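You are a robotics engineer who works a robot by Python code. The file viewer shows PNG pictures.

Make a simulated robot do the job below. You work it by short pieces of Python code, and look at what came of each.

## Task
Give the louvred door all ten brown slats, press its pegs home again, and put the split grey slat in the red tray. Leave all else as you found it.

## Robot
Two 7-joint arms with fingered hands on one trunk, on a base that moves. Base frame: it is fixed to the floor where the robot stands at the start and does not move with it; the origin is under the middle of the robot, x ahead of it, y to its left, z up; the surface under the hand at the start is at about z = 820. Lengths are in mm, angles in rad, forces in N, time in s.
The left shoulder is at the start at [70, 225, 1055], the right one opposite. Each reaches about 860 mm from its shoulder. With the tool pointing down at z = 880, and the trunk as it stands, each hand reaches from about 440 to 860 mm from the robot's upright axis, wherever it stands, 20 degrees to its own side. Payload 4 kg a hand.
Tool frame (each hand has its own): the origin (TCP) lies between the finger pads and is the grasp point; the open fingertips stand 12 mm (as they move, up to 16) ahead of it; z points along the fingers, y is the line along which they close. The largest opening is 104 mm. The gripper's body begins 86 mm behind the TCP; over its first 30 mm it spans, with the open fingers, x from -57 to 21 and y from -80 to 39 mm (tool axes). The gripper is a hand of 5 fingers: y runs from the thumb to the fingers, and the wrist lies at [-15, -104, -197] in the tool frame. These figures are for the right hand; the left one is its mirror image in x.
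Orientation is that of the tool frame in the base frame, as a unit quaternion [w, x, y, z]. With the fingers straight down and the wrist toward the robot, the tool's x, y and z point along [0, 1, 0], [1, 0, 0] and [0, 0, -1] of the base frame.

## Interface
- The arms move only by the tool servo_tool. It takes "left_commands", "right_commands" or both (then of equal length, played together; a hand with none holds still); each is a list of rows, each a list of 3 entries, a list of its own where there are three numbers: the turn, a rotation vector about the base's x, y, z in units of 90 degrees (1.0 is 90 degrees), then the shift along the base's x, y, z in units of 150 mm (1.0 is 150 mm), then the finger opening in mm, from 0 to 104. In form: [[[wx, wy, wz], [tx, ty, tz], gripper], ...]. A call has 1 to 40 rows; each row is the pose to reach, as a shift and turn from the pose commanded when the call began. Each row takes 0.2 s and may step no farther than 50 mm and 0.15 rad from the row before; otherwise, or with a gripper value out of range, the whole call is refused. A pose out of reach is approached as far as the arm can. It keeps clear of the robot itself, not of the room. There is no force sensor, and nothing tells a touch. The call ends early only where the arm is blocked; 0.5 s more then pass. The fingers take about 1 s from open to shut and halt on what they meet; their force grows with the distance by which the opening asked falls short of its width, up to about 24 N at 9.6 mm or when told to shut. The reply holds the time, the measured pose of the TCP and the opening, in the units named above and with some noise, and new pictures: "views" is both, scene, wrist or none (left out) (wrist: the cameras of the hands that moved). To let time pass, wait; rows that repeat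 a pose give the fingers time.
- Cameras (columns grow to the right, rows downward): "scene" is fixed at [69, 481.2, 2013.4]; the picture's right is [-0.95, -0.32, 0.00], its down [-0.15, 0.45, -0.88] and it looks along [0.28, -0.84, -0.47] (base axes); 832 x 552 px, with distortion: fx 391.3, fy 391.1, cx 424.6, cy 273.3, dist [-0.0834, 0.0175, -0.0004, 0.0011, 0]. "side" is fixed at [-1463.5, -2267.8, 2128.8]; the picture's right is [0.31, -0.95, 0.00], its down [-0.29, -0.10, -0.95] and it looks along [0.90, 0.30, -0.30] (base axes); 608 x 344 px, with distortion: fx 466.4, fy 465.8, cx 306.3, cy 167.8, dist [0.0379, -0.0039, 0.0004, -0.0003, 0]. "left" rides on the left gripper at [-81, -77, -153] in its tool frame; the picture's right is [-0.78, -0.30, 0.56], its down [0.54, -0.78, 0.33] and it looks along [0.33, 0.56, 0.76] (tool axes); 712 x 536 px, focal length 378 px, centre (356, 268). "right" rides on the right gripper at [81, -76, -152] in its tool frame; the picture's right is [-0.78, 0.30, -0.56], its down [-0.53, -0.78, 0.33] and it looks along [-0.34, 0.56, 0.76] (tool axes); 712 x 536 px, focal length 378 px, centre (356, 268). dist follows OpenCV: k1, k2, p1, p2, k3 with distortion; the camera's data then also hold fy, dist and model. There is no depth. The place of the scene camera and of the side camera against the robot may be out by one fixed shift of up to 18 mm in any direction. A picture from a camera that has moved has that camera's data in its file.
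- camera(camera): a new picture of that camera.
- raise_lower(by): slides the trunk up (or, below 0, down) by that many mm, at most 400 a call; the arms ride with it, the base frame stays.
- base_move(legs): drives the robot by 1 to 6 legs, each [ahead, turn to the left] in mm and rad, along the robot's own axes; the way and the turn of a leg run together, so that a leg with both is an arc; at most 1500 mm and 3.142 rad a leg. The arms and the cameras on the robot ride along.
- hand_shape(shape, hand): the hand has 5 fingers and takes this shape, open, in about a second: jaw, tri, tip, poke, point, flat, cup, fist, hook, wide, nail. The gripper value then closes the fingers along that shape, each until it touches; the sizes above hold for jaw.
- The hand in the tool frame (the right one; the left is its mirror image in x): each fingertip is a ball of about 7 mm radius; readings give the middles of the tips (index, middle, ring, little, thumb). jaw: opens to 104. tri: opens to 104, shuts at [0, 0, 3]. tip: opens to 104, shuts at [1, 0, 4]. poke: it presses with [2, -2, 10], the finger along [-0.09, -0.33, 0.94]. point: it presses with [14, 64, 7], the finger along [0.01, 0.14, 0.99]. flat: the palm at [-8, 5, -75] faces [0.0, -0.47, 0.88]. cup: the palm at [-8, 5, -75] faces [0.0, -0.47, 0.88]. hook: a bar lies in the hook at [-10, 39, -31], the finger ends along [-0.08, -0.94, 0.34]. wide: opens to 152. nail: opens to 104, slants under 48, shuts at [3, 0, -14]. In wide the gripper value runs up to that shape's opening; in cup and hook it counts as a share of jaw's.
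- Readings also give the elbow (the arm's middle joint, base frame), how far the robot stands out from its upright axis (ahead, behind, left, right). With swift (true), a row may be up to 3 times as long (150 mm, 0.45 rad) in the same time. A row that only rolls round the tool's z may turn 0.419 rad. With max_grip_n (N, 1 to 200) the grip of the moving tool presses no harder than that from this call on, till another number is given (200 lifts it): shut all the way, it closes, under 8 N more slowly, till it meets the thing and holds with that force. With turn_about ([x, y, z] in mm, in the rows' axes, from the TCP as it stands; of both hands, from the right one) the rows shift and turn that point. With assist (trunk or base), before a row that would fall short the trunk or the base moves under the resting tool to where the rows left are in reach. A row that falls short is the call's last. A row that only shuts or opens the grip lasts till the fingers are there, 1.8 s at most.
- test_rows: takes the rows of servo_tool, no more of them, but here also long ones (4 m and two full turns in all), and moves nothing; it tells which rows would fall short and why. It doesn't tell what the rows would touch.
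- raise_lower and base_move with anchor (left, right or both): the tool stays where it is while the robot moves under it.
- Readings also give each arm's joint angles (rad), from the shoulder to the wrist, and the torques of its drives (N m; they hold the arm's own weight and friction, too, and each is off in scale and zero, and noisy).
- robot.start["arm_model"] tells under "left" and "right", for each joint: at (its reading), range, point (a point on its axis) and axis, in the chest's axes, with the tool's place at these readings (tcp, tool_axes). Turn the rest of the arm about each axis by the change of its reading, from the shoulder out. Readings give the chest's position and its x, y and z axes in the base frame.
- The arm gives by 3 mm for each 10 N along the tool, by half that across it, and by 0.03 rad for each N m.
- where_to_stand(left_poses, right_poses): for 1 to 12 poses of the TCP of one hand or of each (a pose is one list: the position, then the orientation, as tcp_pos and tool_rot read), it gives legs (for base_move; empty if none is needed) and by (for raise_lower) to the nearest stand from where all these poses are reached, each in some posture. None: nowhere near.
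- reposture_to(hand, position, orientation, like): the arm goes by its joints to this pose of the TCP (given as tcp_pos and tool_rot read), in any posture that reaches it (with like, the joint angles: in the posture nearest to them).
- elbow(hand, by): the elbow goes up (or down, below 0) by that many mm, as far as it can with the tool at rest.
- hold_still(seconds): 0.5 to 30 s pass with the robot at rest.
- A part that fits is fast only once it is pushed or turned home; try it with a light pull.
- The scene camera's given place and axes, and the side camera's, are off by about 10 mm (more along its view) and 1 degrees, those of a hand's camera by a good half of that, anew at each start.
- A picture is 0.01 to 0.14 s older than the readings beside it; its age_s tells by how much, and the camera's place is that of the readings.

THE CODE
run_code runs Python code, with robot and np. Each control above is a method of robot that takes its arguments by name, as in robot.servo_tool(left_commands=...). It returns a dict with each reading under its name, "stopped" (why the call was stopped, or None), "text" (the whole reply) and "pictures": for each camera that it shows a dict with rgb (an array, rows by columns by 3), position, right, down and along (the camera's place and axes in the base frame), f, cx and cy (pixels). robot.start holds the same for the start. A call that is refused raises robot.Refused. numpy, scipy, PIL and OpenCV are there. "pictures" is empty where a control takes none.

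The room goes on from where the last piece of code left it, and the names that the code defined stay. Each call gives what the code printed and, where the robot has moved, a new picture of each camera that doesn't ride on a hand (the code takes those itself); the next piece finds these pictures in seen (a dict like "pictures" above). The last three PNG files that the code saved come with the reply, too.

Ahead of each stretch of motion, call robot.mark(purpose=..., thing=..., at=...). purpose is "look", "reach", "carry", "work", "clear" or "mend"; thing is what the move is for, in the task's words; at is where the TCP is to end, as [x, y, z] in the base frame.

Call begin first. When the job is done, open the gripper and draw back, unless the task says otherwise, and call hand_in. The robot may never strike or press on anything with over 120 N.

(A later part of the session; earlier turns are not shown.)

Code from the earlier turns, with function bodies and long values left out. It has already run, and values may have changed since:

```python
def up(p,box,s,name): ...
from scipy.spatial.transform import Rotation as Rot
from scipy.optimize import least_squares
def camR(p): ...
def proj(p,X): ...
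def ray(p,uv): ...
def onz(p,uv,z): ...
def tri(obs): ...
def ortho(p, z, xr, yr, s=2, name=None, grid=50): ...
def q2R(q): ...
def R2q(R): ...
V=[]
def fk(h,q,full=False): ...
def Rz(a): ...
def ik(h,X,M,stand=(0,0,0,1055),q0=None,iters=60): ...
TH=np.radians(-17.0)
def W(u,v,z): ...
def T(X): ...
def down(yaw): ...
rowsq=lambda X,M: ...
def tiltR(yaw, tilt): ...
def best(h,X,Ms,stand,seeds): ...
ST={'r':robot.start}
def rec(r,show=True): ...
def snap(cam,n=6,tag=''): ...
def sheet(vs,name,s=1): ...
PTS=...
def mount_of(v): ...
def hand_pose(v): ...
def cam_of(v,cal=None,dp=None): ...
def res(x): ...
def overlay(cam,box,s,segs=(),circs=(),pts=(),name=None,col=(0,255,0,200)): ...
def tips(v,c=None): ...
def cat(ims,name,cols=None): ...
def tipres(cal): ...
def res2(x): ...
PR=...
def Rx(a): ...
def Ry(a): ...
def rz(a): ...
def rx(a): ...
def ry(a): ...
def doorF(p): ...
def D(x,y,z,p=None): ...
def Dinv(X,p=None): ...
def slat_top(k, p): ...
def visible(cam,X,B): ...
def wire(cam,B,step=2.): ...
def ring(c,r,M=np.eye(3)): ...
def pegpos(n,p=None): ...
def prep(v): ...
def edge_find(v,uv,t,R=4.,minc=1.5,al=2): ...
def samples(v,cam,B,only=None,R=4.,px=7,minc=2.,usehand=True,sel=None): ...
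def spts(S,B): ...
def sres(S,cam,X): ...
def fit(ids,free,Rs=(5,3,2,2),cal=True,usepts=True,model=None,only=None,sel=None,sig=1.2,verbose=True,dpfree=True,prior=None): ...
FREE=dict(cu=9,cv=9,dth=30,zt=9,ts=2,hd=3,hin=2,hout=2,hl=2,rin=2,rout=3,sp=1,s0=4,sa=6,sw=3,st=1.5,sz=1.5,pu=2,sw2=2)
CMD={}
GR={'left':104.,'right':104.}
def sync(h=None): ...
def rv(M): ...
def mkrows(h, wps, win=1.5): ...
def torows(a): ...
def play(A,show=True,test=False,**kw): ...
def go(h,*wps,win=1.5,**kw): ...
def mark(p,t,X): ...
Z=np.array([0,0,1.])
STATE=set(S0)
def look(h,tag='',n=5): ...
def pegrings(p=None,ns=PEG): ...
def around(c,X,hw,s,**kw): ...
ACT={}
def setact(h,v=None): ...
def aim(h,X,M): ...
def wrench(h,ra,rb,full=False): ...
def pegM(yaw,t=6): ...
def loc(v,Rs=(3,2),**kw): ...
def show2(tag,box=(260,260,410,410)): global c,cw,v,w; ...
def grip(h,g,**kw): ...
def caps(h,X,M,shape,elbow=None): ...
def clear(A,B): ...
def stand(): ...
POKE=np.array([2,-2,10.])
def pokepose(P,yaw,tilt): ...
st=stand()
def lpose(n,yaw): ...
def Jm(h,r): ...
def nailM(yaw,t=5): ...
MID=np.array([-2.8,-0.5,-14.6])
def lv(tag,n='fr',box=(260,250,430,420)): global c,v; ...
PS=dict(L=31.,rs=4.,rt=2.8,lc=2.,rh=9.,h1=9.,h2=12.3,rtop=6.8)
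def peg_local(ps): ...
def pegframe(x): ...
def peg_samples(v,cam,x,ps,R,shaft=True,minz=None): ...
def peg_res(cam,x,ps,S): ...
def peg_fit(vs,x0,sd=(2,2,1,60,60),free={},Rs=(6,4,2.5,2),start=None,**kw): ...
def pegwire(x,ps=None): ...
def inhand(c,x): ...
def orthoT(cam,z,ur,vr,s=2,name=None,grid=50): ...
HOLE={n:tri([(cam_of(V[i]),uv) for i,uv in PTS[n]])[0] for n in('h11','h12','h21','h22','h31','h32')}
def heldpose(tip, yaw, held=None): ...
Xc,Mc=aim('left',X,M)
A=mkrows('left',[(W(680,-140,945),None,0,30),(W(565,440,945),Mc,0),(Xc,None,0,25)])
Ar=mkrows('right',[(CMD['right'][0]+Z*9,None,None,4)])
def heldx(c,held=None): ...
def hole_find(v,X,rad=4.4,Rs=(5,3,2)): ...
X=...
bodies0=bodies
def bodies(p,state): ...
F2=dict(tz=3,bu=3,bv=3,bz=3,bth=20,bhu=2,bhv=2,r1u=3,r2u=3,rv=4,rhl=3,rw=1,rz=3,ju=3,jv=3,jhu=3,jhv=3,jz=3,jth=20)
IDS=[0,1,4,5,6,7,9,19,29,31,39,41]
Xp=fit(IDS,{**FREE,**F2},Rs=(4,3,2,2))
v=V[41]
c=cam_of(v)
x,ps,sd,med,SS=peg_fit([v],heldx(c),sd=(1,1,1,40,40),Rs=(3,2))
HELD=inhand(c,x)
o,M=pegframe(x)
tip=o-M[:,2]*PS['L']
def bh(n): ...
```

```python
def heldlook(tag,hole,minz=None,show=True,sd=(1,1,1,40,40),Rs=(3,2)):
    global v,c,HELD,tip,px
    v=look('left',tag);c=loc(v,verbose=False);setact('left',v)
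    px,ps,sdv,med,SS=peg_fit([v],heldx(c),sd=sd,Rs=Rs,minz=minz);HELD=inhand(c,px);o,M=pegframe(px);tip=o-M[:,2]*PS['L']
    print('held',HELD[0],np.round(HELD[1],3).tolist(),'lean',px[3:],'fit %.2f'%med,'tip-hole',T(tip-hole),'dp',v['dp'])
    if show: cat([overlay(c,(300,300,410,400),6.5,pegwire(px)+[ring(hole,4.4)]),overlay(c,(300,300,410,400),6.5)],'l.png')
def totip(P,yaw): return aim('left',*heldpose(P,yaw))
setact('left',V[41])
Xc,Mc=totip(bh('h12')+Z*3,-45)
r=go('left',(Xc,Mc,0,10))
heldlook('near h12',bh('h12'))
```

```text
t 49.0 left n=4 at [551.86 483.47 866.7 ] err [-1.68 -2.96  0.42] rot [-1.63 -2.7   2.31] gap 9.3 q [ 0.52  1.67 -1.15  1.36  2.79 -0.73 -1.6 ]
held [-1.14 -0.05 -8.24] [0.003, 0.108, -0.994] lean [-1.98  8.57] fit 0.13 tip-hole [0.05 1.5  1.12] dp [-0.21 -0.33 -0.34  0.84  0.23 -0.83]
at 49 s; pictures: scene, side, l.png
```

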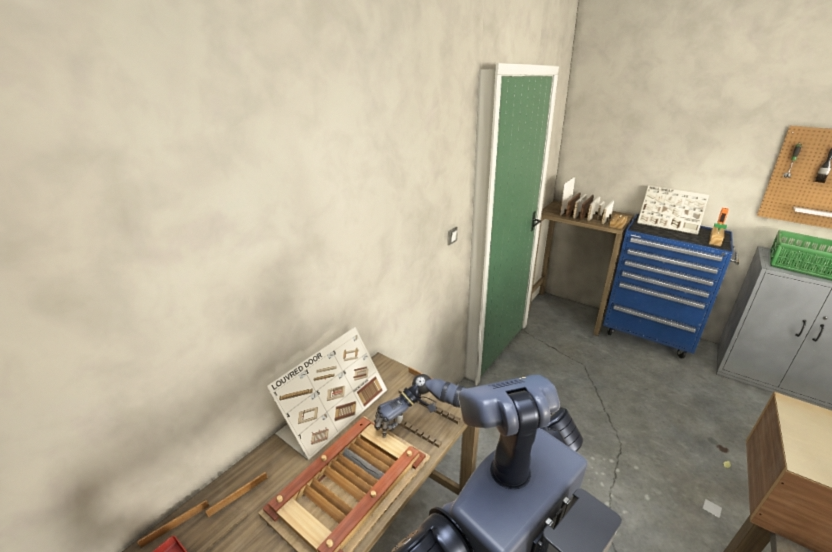

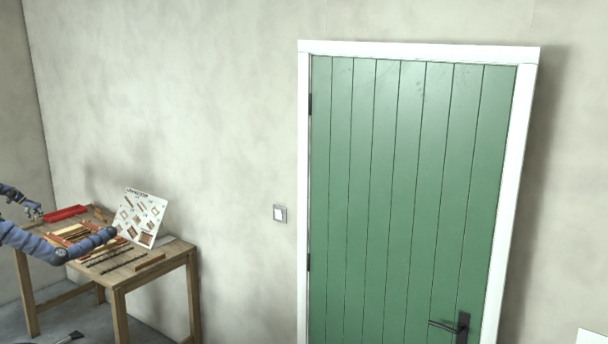

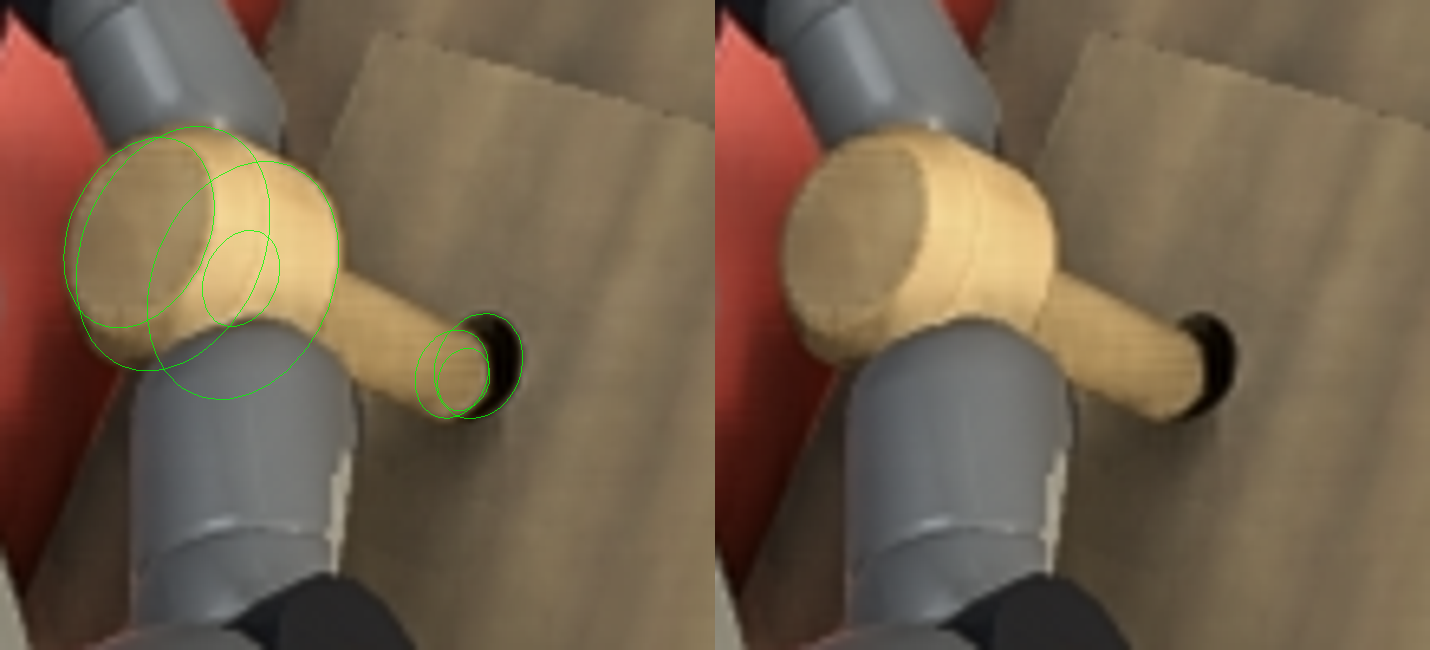

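```python
X1,M1=totip(bh('h12')+Z*1.2,-45);X2,M2=totip(bh('h12')-Z*15,-45)
r=go('left',(X1,M1,0,1.5),(X2,M2,0,6),win=1)
print(r['left_joint torques'])
heldlook('in h12',bh('h12'),minz=PR['bz']+1)
```

```text
t 50.5 left n=5 at [552.4  483.43 850.3 ] err [-0.93 -1.42  0.12] rot [ 0.81 -2.63  0.64] gap 9.3 q [ 0.51  1.64 -1.18  1.34  2.82 -0.7  -1.65]
[4.42, 21.12, 5.5, -4.11, 0.38, -0.15, -0.04]
held [-0.96  0.26 -8.01] [-0.006, 0.098, -0.995] lean [ -4.57 -12.29] fit 0.13 tip-hole [  1.33  -0.11 -15.27] dp [-0.77 -0.63  0.1   0.04 -0.05 -0.65]
at 50 s; pictures: scene, side, l.png
```

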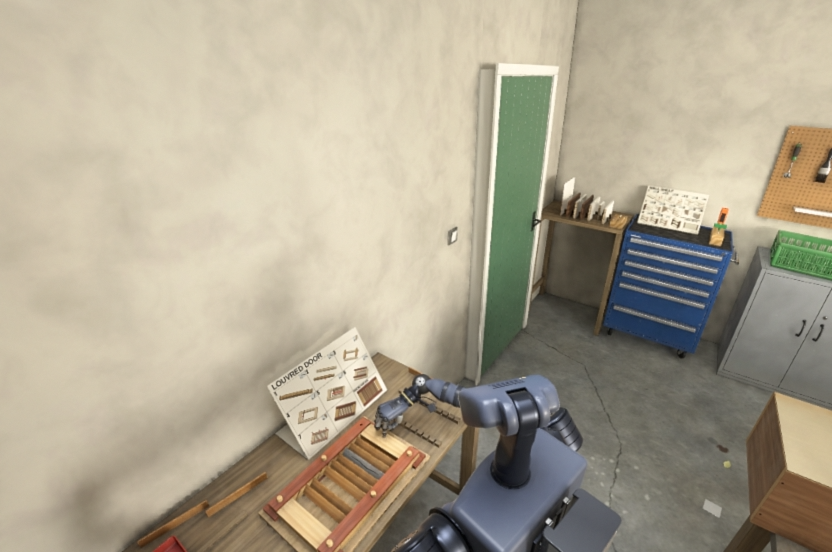

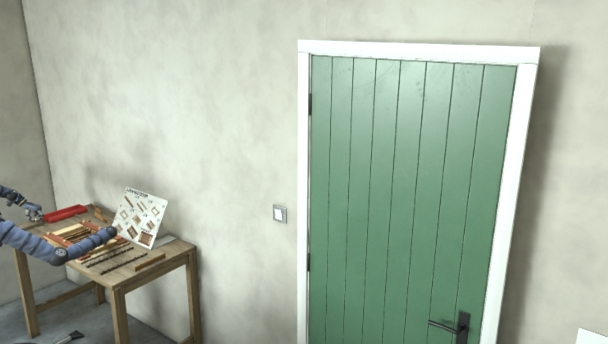

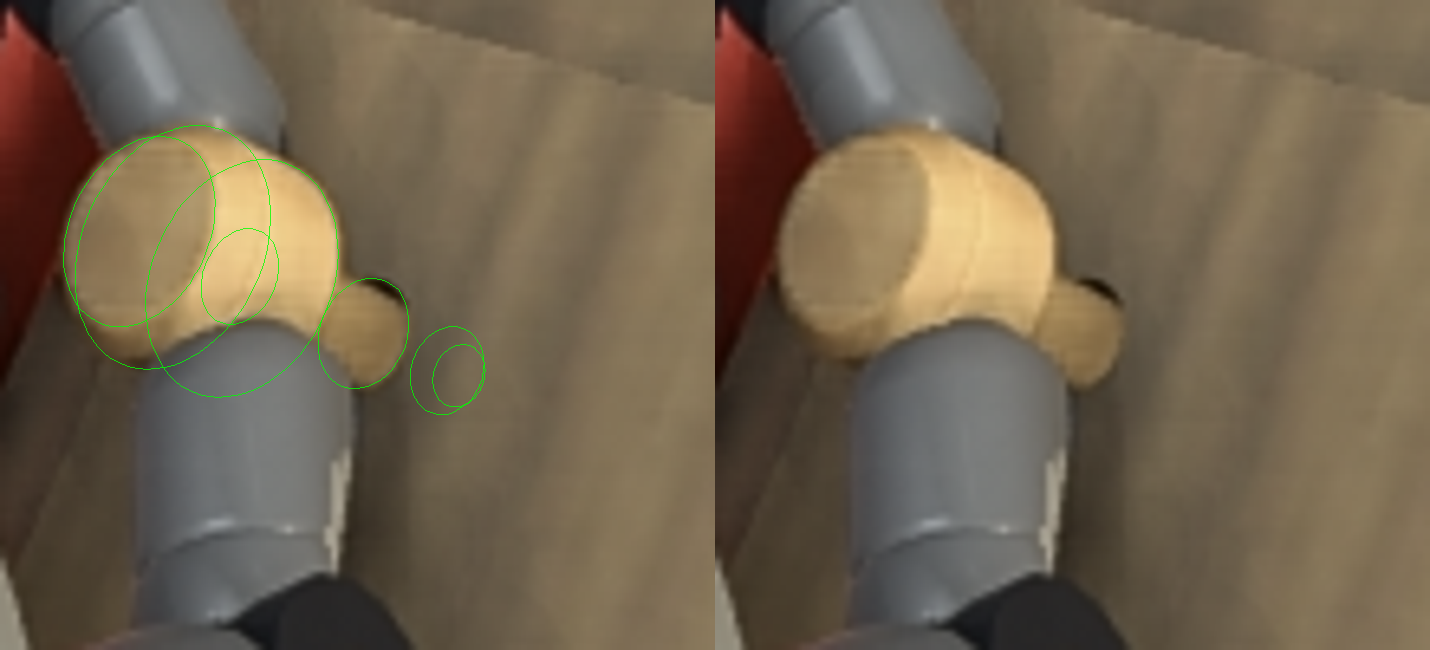

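```python
NB={'left':(W(-0.6,-1.5,0.6),Rot.from_rotvec(W(1.0,-2.5,1.0)/1000).as_matrix())}
PR['pv']=180.5
def naim(X,M,h='left'): return np.array(X)-NB[h][0],NB[h][1].T@M
def pegpose(n,yaw,dz=0): M=nailM(yaw);return pegpos(n)+Z*(9.3+dz)-M@MID,M
def checkpath(h,A,shape='nail',oshape='poke'):
    o='right' if h=='left' else 'left';r=ST['r'];Oc=caps(o,np.array(r[o+'_tcp_pos']),q2R(r[o+'_tool_rot']).as_matrix(),oshape,r[o+'_elbow'])
    return min(clear(caps(h,CMD[h][0]+a[3:6],Rot.from_rotvec(a[:3]).as_matrix()@CMD[h][1],shape),Oc) for a in A)
mark('clear','far right peg',CMD['left'][0]+Z*30)
r=grip('left',27)
X,M=naim(*pegpose('nr',-75));mark('reach','near right peg',X)
A=mkrows('left',[(CMD['left'][0]+Z*32,None,27,20),(W(535,400,925),None,27),(X+W(0,60,55),M,25),(X+Z*22,None,25,20)])
print(checkpath('left',A));play({'left':A},test=True)
r=play({'left':A})
lv('over nr','nr',(280,260,450,430))
```

```text
t 52.0 left n=1 at [552.44 483.97 849.8 ] err [-0.88 -0.88 -0.38] rot [ 0.81 -2.63  0.64] gap 27.5 q [ 0.51  1.64 -1.18  1.34  2.82 -0.7  -1.65]
(np.float64(32.5), 11, 2)
21 rows: every row is in reach
left fingertips at the last pose, as now bent (base frame): [[403.0, -330.0, 899.0], [414.0, -302.0, 931.0], [431.0, -300.0, 940.0], [442.0, -298.0, 947.0], [404.0, -287.0, 896.0]]
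t 56.7 left n=21 at [ 479.02 -176.46  883.1 ] err [-0.02  0.75  0.15] rot [ 3.1  -5.34  6.02] gap 25.9 q [ 0.71  0.26 -0.96  1.8   0.75 -1.23  0.02]

44 left over nr (198, 0.45) [-0.46 -0.63  0.17 -0.31 -0.66 -0.63]
[ 478.9  -177.56  882.83] peg in tool [-3.58 -2.18 15.93] tips over peg base [array([  5.81, -18.92,  32.16]), array([-4.49, 21.31, 29.38])]
at 57 s; pictures: scene, side, l.png
```

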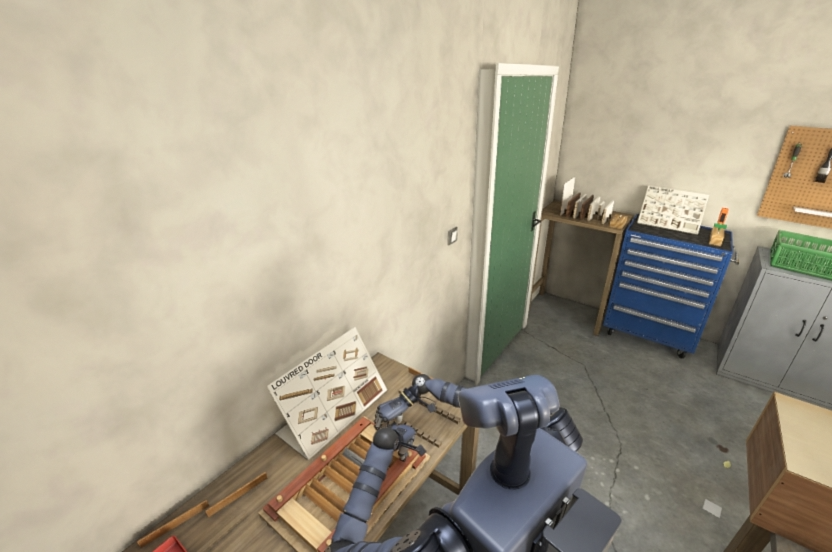

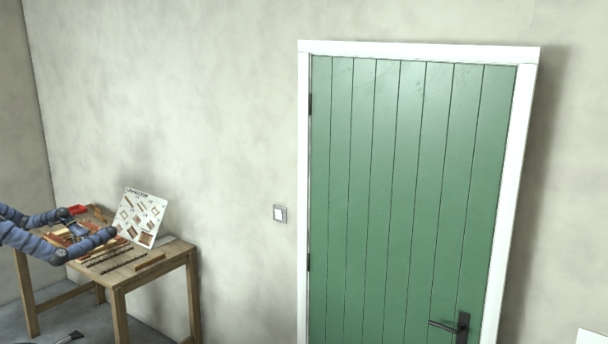

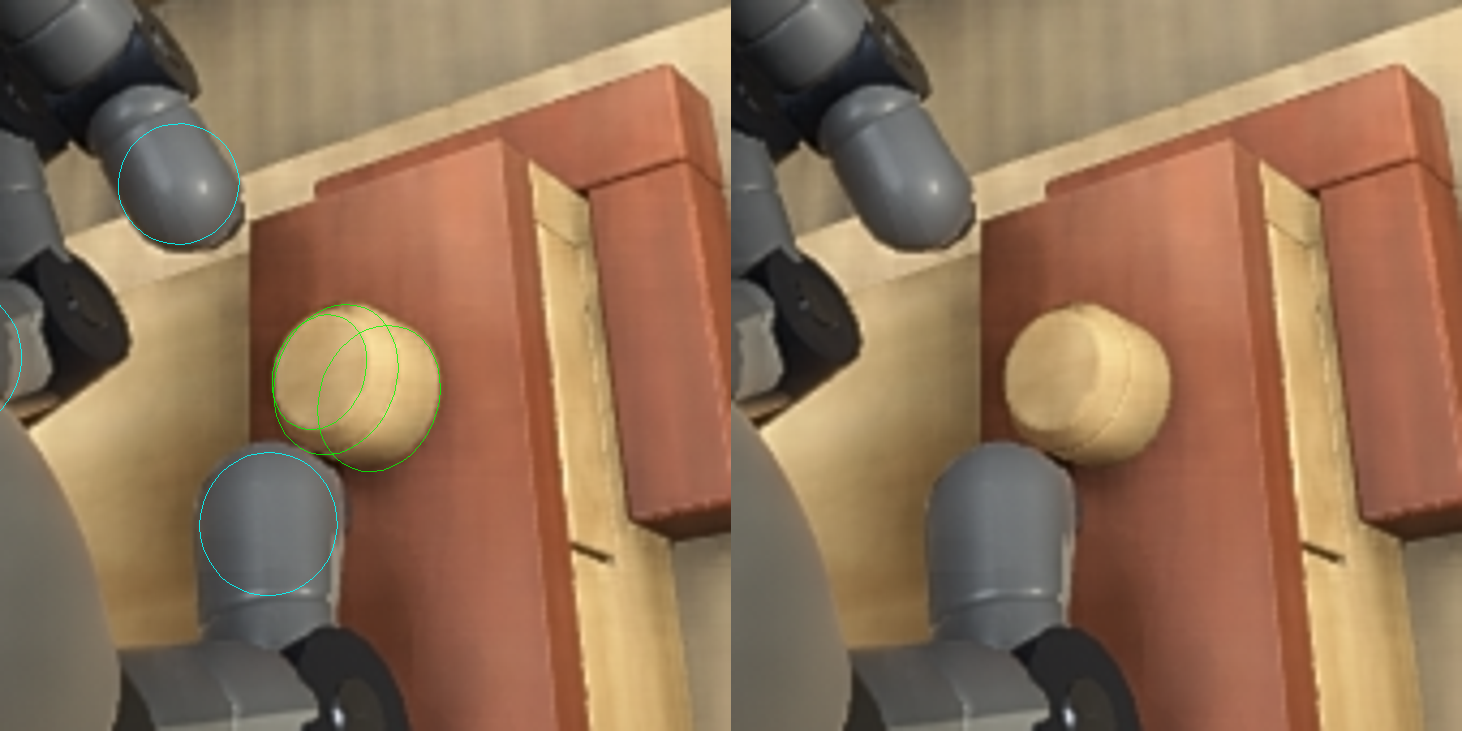

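```python
def findpeg(v,P,zsd=0.5,Rs=(4,3,2),**kw):
    x,ps,sdv,med,SS=peg_fit([v],np.r_[P,0,0],sd=(2,2,zsd,8,8),Rs=Rs,**kw);print('peg at',T(x[:3]-P),'lean',x[3:],'fit %.2f'%med);return x
def blend(h,v,k=0.6):
    setact(h,v);b,Rb=ACT[h];ACT[h]=(k*b+(1-k)*NB[h][0],Rot.from_rotvec(k*rv(Rb)+(1-k)*rv(NB[h][1])).as_matrix())
def take_peg(n,yaw,v,press=None):
    x=findpeg(v,pegpos(n)+Z*0.7,shaft=False);blend('left',v)
    M=nailM(yaw);Xc,Mc=aim('left',np.r_[x[:2],pegpos(n)[2]+9.3]-M@MID,M)
    A={'left':mkrows('left',[(Xc+Z*4,Mc,24,10),(Xc-Z*6,None,24,5)],1)}
    if press: A['right']=mkrows('right',[(CMD['right'][0]-Z*press,None,None,3)],1)
    r=play(A);lv('down '+n,n);return r
r=take_peg('nr',-75,v,6)
```

```text
peg at [ 0.37 -0.54 -0.32] lean [-2.28  5.14] fit 0.16
t 57.9 left n=5 at [ 478.28 -177.1   861.3 ] err [-0.86  1.33  5.91] rot [ 2.77 -9.    8.23] gap 25.4 q [ 0.68  0.26 -0.97  1.76  0.73 -1.17 -0.01]
t 57.9 right n=5 at [ 599.17 -187.72  868.8 ] err [ 2.12  3.25 12.3 ] rot [ 10.83 -15.98  -0.33] gap 0.0 q [ 0.8   0.43 -0.75  1.15  1.79 -1.12 -1.27]

45 left down nr (125, 0.79) [-0.16 -0.86  0.04 -0.17 -0.09 -0.68]
[ 478.08 -179.48  860.86] peg in tool [-2.21 -1.9  -6.1 ] tips over peg base [array([  4.97, -20.8 ,  10.25]), array([-4.48, 18.82,  8.41])]
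at 58 s; pictures: scene, side, l.png
```

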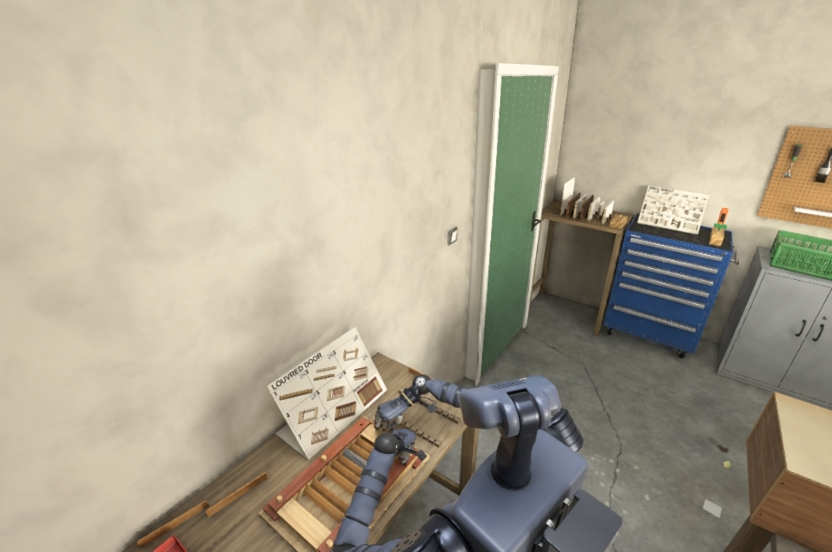

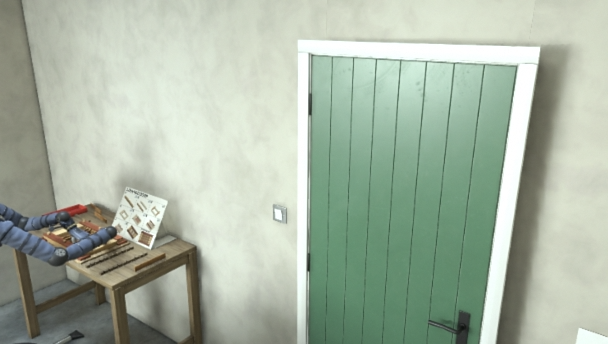

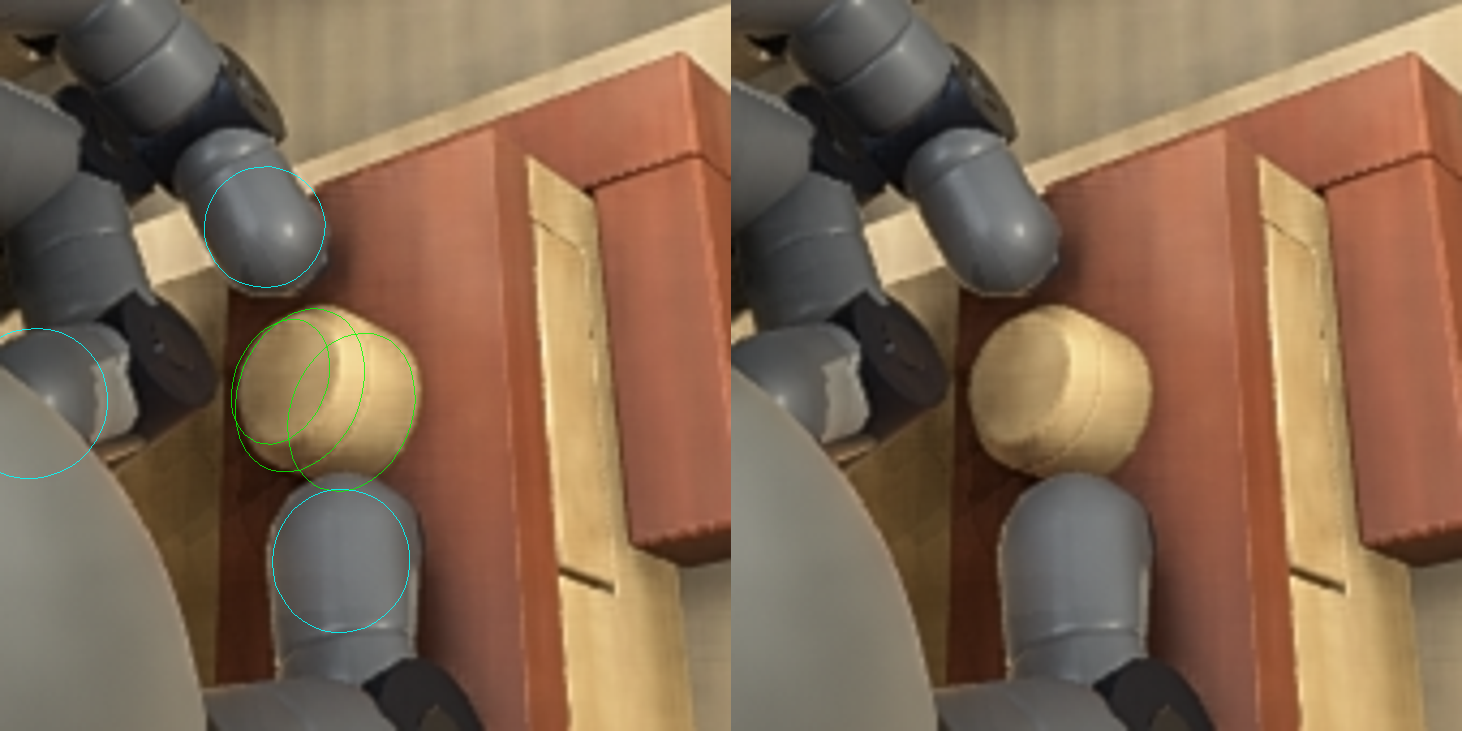

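```python
def shut_pull(n,dz=22,sp=3):
    mark('work',NAME[n],CMD['left'][0]+Z*dz)
    GR['left']=0.;A=np.vstack([[0,0,0,0,0,0,0],mkrows('left',[(CMD['left'][0]+Z*dz,None,0,sp)],1)])
    r=play({'left':A});print(r['left_fingertips'],r['left_joint torques']);lv('pull '+n,n);return r
NAME={'fr':'far right peg','fm':'far middle peg','fl':'far left peg','nr':'near right peg','nm':'near middle peg','nl':'near left peg'}
r=shut_pull('nr')
```

```text
t 61.2 left n=10 at [ 478.7  -179.17  878.1 ] err [-0.44 -0.73  0.71] rot [-1.54 -8.52  0.16] gap 9.5 q [ 0.7   0.26 -0.96  1.78  0.76 -1.21  0.  ]
[[-3.5, 11.6, -12.4], [8.0, -2.5, -58.8], [24.1, -3.6, -66.1], [37.2, -5.1, -71.4], [-3.2, -15.3, -15.5]] [12.9, -7.86, 5.89, 7.11, -0.03, 1.4, 0.12]

46 left pull nr (188, 0.58) [-0.21 -0.36  0.5  -0.42 -0.29 -0.72]
[ 478.66 -180.08  878.38] peg in tool [-2.69 -4.2  11.28] tips over peg base [array([  2.72, -13.31,  25.03]), array([-4.09, 12.9 , 25.64])]
at 61 s; pictures: scene, side, l.png
```

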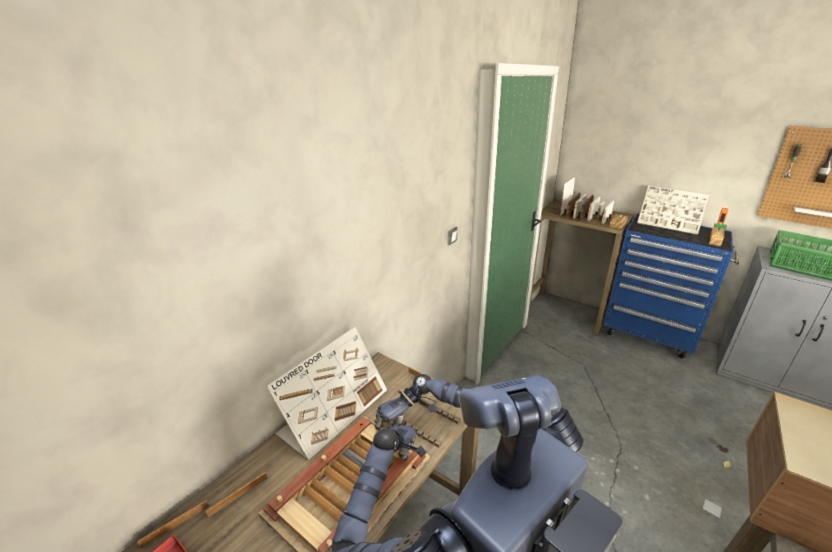

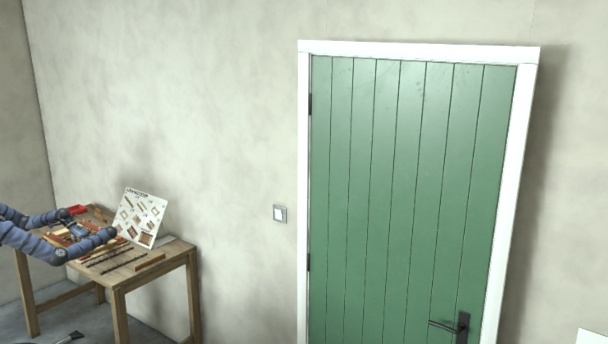

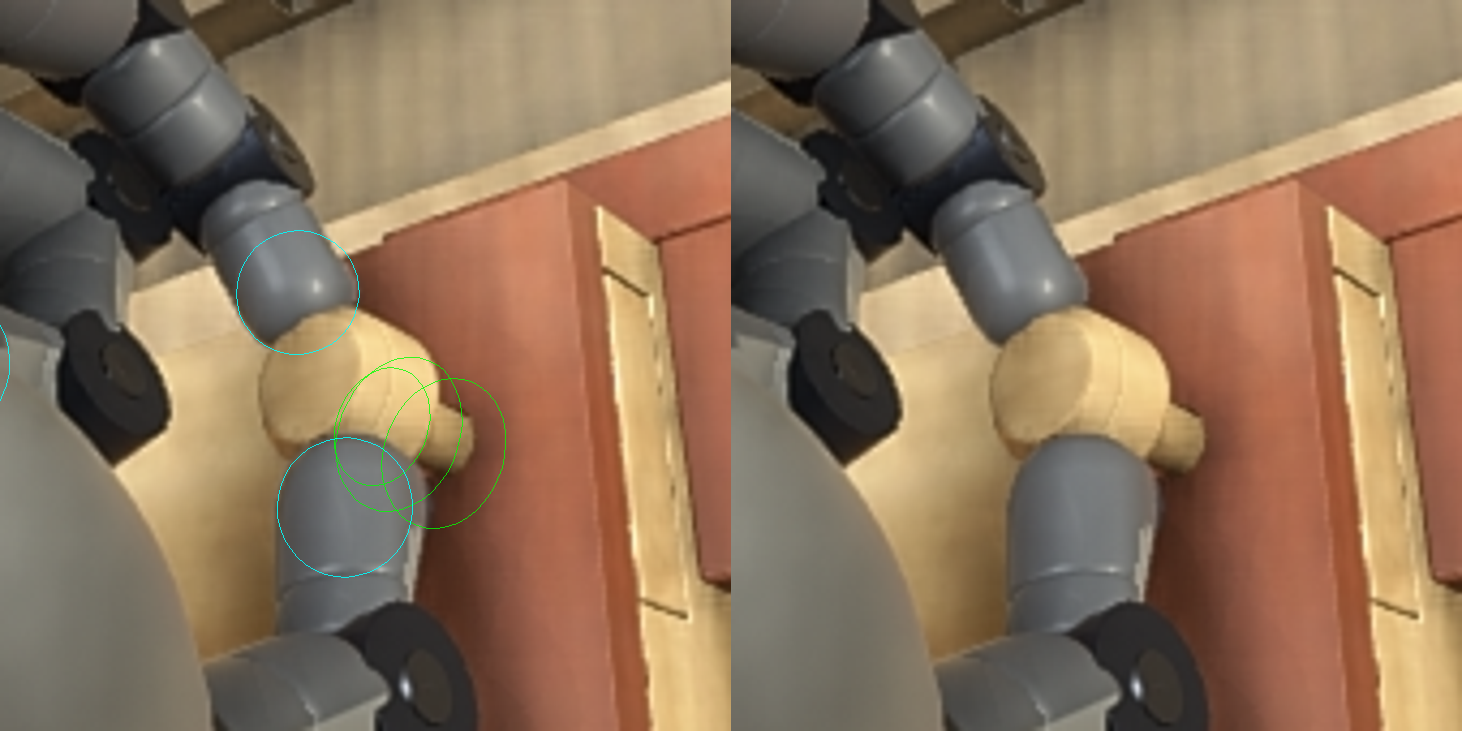

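```python
def after_pull(n,dz=15):
    global HELD
    x,ps,sdv,med,SS=peg_fit([v],np.r_[pegpos(n)+Z*dz,0,0],sd=(1,1,3,15,15),Rs=(7,5,3,2),minz=pegpos(n)[2]+1);HELD=inhand(c,x);print('risen',T(x[:3]-pegpos(n)),x[3:],'fit %.2f'%med,HELD)
    return x
def both_clear(A):
    n=max(len(a) for a in A.values());A={h:np.vstack([a]+[a[-1:]]*(n-len(a))) for h,a in A.items()};o=[]
    for i in range(n):
        P_={h:(CMD[h][0]+A[h][i,3:6],Rot.from_rotvec(A[h][i,:3]).as_matrix()@CMD[h][1]) if h in A else CMD[h] for h in('left','right')}
        o.append(clear(caps('left',*P_['left'],SHAPE['left']),caps('right',*P_['right'],SHAPE['right']))[0])
    return min(o)
SHAPE={'left':'nail','right':'poke'}
NB['right']=(np.zeros(3),np.eye(3))
def hold_rows(P,yaw,tilt=22,depth=4,delay=0,lift=40):
    X,M=pokepose(P,yaw,tilt);X0=CMD['right'][0];up_=max(X0[2]+lift,X[2]+26)
    A=mkrows('right',[(np.r_[X0[:2],up_],None,None,18),(np.r_[X[:2],up_],M,None,30),(X+Z*4,None,None,15),(X-Z*depth,None,None,5)])
    return np.vstack([np.tile(np.r_[np.zeros(6),GR['right']],(delay,1)),A]) if delay else A
def carry_rows(hole,yaw=-45,rise=26):
    X,M=naim(*heldpose(bh(hole)+Z*9,yaw));X0=CMD['left'][0];d=X-X0;d[2]=0;d/=np.linalg.norm(d)
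    return mkrows('left',[(X0+Z*rise,None,0,9),(np.r_[(X0+d*35)[:2],930],None,0,25),(np.r_[(X-d*45)[:2],925],M,0),(X+Z*10,None,0,22),(X,None,0,8)])
x=after_pull('nr')
A={'left':carry_rows('h22'),'right':hold_rows(D(110,-95,PR['ts']),55,delay=5)}
print(both_clear(A));r=play(A,test=True)
for n,y,P,yr in(('fm',-50,D(110,-95,7.4),55),('fl',-50,D(110,75,7.4),50),('nl',-60,D(-110,75,7.4),55),('nm',-60,D(-110,-100,7.4),60)):
    X,M=pokepose(P,yr,22);q,ep,er,mg,el=ik('right',X,M,st,ST['r']['right_joint angles']);Xl,Ml=pegpose(n,y);ql_,epl,_,mgl,ell=ik('left',Xl,Ml,st,ST['r']['left_joint angles'])
    print(n,'%.1f %.2f | %.1f %.2f'%(ep,mg,epl,mgl),clear(caps('right',X,M,'poke',el),caps('left',Xl,Ml,'nail',ell)))
```

```text
risen [-0.68 -1.22 15.86] [  2.96 -13.99] fit 0.17 (array([-3.63, -1.74, -4.42]), array([-0.01,  0.1 , -1.  ]))
33.7
24 rows: every row is in reach
left fingertips at the last pose, as now bent (base frame): [[636.0, 301.0, 892.0], [637.0, 323.0, 936.0], [651.0, 333.0, 943.0], [661.0, 340.0, 948.0], [623.0, 325.0, 891.0]]
right fingertips at the last pose, as now bent (base frame): [[633.0, -296.0, 870.0], [627.0, -316.0, 915.0], [632.0, -333.0, 922.0], [636.0, -345.0, 927.0], [619.0, -304.0, 909.0]]
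fm 0.0 0.54 | 0.0 0.90 (np.float64(40.6), 6, 6)
fl 0.0 0.25 | 0.0 1.02 (np.float64(49.9), 6, 6)
nl 0.0 0.59 | 0.0 0.36 (np.float64(43.4), 6, 6)
nm 0.0 0.61 | 0.0 0.35 (np.float64(38.4), 6, 6)
at 61 s; pictures: scene, side
```

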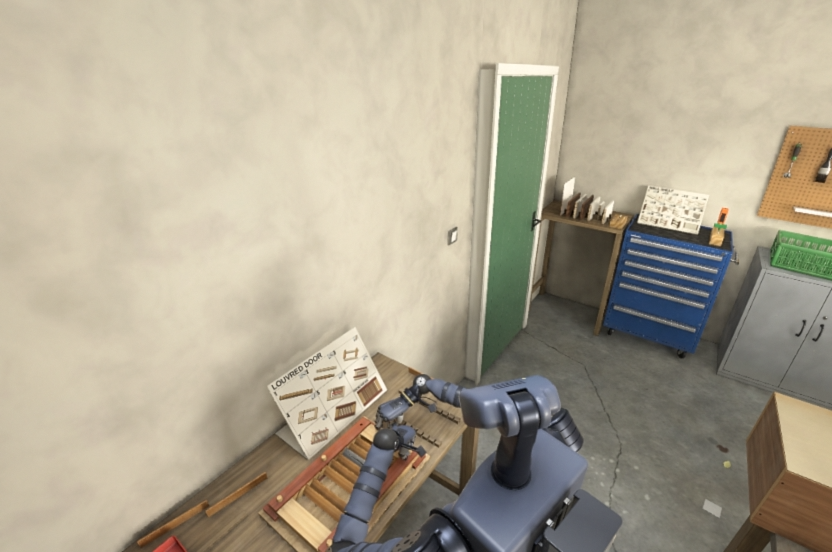

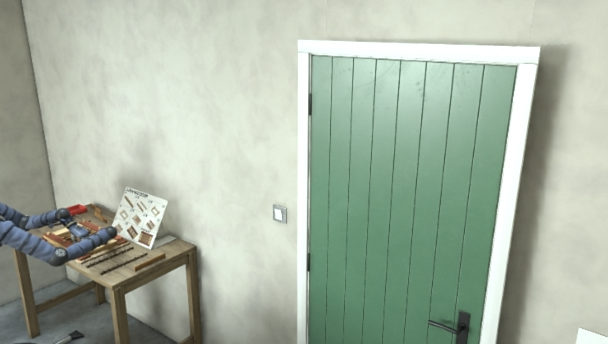

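```python
mark('carry',NAME['nr'],heldpose(bh('h22')-Z*15,-45)[0])
r=play(A)
heldlook('over h22',bh('h22'),sd=(1.5,1.5,1.5,60,60),Rs=(6,4,3,2))
w=look('right','hold fm',8);cw=loc(w,(4,3,2));print(Dinv(cw['X']+cw['M']@POKE));sheet([v,w],'r.png')
```

```text
t 66.7 left n=24 at [515.13 483.22 877.4 ] err [ 0.34 -1.25  0.03] rot [ 7.44  1.19 -0.61] gap 9.8 q [ 0.82  1.78 -1.46  1.5   2.75 -0.71 -1.57]
t 66.7 right n=24 at [695.38 -93.69 876.9 ] err [-1.28  2.79  4.12] rot [ 8.21 -2.9   5.34] gap 0.0 q [ 0.96  0.14 -0.87  0.92  1.53 -0.83 -0.95]
held [-1.16  1.47 -0.58] [0.018, 0.068, -0.998] lean [-32.77  14.81] fit 0.19 tip-hole [ 4.38 -3.08  4.67] dp [-0.72 -0.81 -0.25 -0.08  0.64 -1.06]

48 right hold fm (1670, 0.23) [-0.35 -0.02 -0.08 -1.59  3.15 -1.35]
[108.72 -92.36   7.61]
at 67 s; pictures: scene, side, l.png, r.png
```

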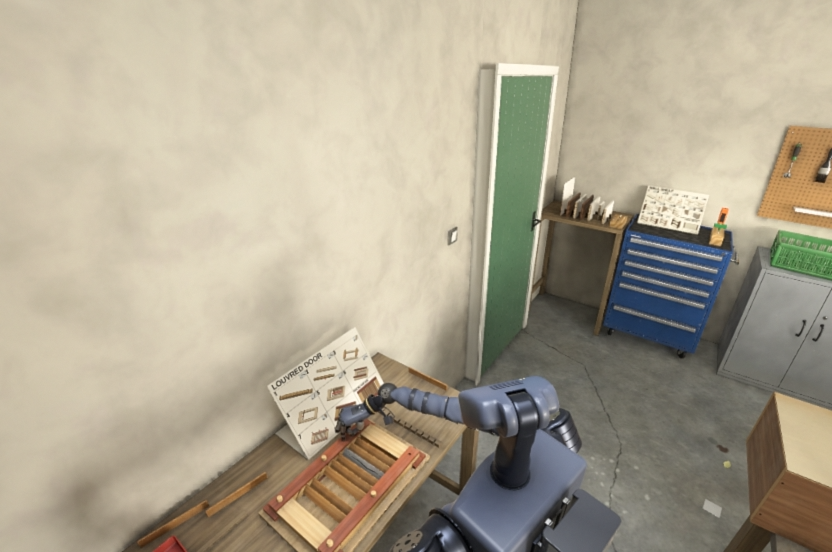

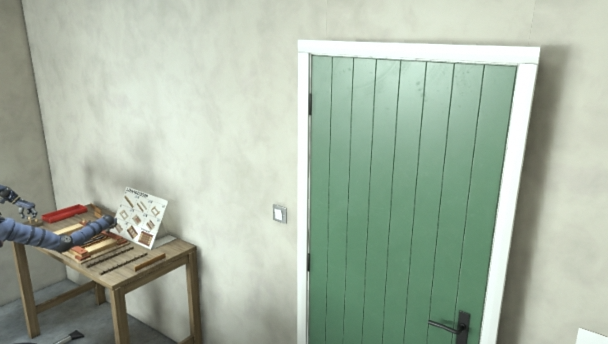

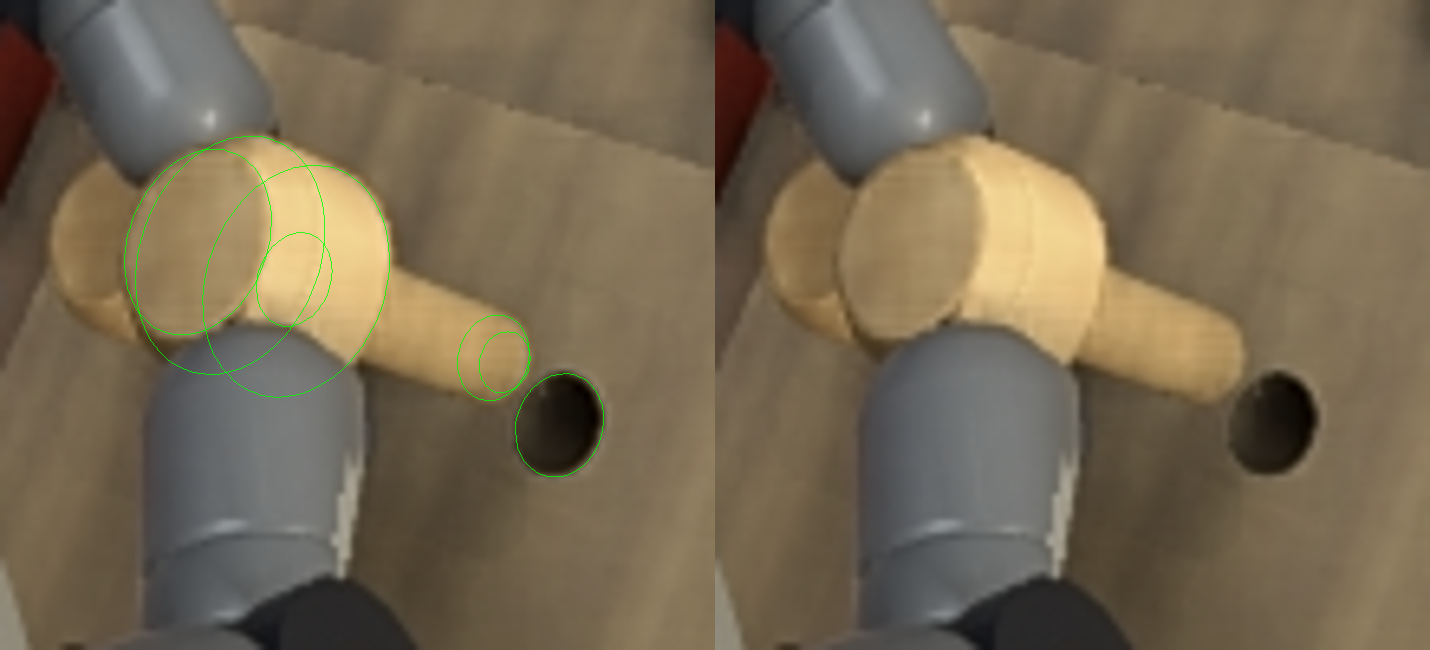

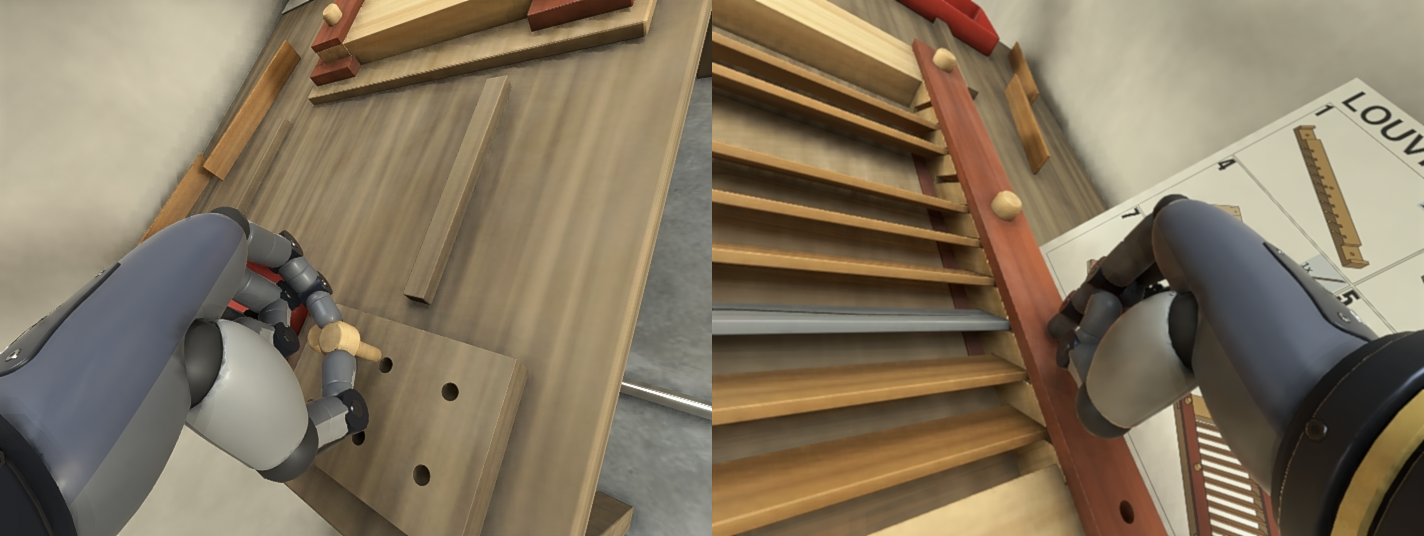

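```python
def peg_fit(vs,x0,sd=(2,2,1,60,60),free={},Rs=(6,4,2.5,2),start=None,raysd=None,**kw):
    x0=np.array(x0,float);x=x0.copy() if start is None else np.array(start,float);ps=dict(PS);fn=list(free);cams=[cam_of(v) for v in vs]
    dr=x0[:3]-cams[0]['position'];dr/=np.linalg.norm(dr)
    for R in Rs:
        SS=[peg_samples(v,c,x,ps,R,**kw) for v,c in zip(vs,cams)]
        def f(y):
            p={**ps,**dict(zip(fn,y[5:]))};e=np.concatenate([peg_res(c,y[:5],p,S)/.7 for c,S in zip(cams,SS)])
            e=np.sign(e)*np.sqrt(2*(np.sqrt(1+e*e)-1))
            return np.r_[e,(y[:5]-x0)/np.array(sd),[(y[5+j]-PS[k])/free[k] for j,k in enumerate(fn)],[(y[:3]-x0[:3])@dr/raysd] if raysd else []]
        s=least_squares(f,np.r_[x,[ps[k] for k in fn]],x_scale=np.r_[1,1,1,30,30,np.ones(len(fn))]);x=s.x[:5];ps.update(zip(fn,s.x[5:]))
    sdv=np.sqrt(np.diag(np.linalg.inv(s.jac.T@s.jac)))
    return x,ps,sdv,float(np.median(np.abs(s.fun))*.7),SS
def after_pull(n,dz=15,P=None):
    global HELD
    P=pegpos(n) if P is None else P
    x,ps,sdv,med,SS=peg_fit([v],np.r_[P[:2],pegpos(n)[2]+dz,0,0],sd=(.3,.3,4,15,15),Rs=(7,5,3,2),minz=pegpos(n)[2]+1);HELD=inhand(c,x);print('risen',T(x[:3]-pegpos(n)),x[3:],'fit %.2f'%med,HELD)
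    return x
def heldfit(hole,minz=None,show=True,sd=(1.5,1.5,1.5,60,60),Rs=(5,3,2),raysd=.15):
    global HELD,tip,px
    px,ps,sdv,med,SS=peg_fit([v],heldx(c),sd=sd,Rs=Rs,minz=minz,raysd=raysd);HELD=inhand(c,px);o,M=pegframe(px);tip=o-M[:,2]*PS['L']
    print('held',HELD[0],np.round(HELD[1],3).tolist(),'lean',px[3:],'fit %.2f'%med,'tip-hole',T(tip-hole),'dp',v['dp'])
    if show: cat([overlay(c,(300,300,410,400),6.5,pegwire(px)+[ring(hole,4.4)]),overlay(c,(300,300,410,400),6.5)],'l.png')
def heldlook(tag,hole,**kw):
    global v,c
    v=look('left',tag);c=loc(v,verbose=False);setact('left',v);heldfit(hole,**kw)
v=V[46];c=cam_of(v);print(v['tag']);x=after_pull('nr',P=pegpos('nr')+W(0.37,-0.54,0))
v=V[47];c=cam_of(v);print(v['tag']);heldfit(bh('h22'));print(v['r']['left_fingertips'])
```

```text
pull nr
risen [-0.32 -1.41 15.41] [  3.75 -15.68] fit 0.22 (array([-3.33, -1.5 , -3.95]), array([-0.01,  0.1 , -1.  ]))
over h22
held [-3.1  -0.6  -4.46] [0.011, 0.047, -0.999] lean [-47.79  -1.04] fit 0.18 tip-hole [ 1.91 -3.    8.38] dp [-0.72 -0.81 -0.25 -0.08  0.64 -1.06]
[[-3.5, 13.2, -13.4], [8.0, -2.5, -58.8], [24.1, -3.6, -66.1], [37.2, -5.1, -71.4], [-2.2, -13.6, -14.6]]
at 67 s; pictures: l.png
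```

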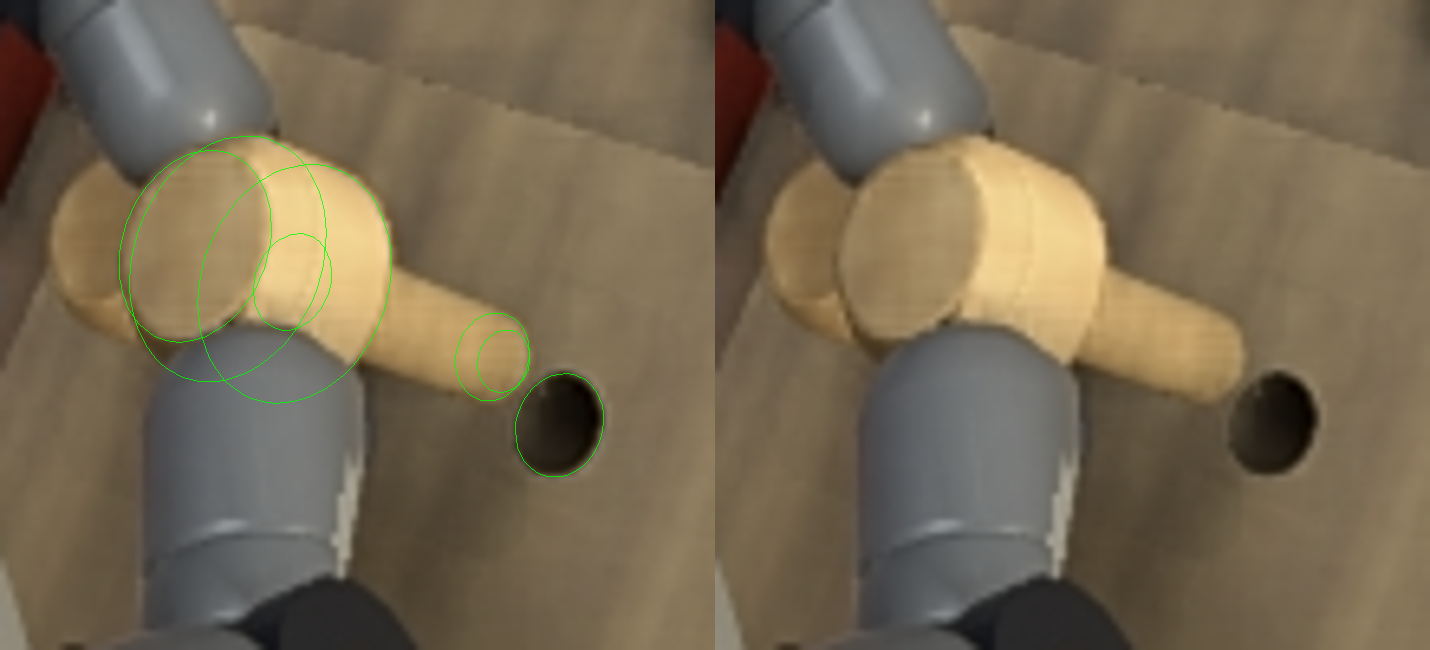

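```python
x,ps,sd,med,SS=peg_fit([v],px,sd=(1,1,1,30,30),free=dict(L=1,rs=.5,rh=.3,h1=1,h2=1,rtop=.6),Rs=(3,2,2),raysd=.05)
print(x[3:],{k:round(float(a),2) for k,a in ps.items()},med)
PS.update(L=29.3,rs=3.57,rt=2.55,rh=8.85,h1=8.2,h2=11.7,rtop=6.8)
heldfit(bh('h22'));blend('left',v,0.8)
Xc,Mc=totip(bh('h22')+Z*2,-45)
r=go('left',(Xc+Z*3,Mc,0,5),(Xc,Mc,0,4),win=1)
heldlook('near h22',bh('h22'))
```

```text
[-41.5   11.98] {'L': 29.57, 'rs': 3.62, 'rt': 2.6, 'lc': 1.8, 'rh': 9.07, 'h1': 8.01, 'h2': 11.44, 'rtop': 6.76} 0.15650432404668307
held [-3.24 -0.52 -4.41] [0.018, 0.064, -0.998] lean [-36.46  13.65] fit 0.16 tip-hole [ 1.35 -2.93  9.04] dp [-0.72 -0.81 -0.25 -0.08  0.64 -1.06]
t 67.8 left n=3 at [513.35 484.25 871.7 ] err [-0.07 -1.95  1.43] rot [ 2.27 -4.33 -0.05] gap 9.8 q [ 0.81  1.78 -1.46  1.52  2.73 -0.66 -1.57]
held [-3.29 -0.52 -4.36] [0.022, 0.072, -0.997] lean [0.66 4.12] fit 0.11 tip-hole [0.16 0.38 2.34] dp [ 0.04 -0.7  -0.52  0.62  0.06 -0.4 ]
at 68 s; pictures: scene, side, l.png
```

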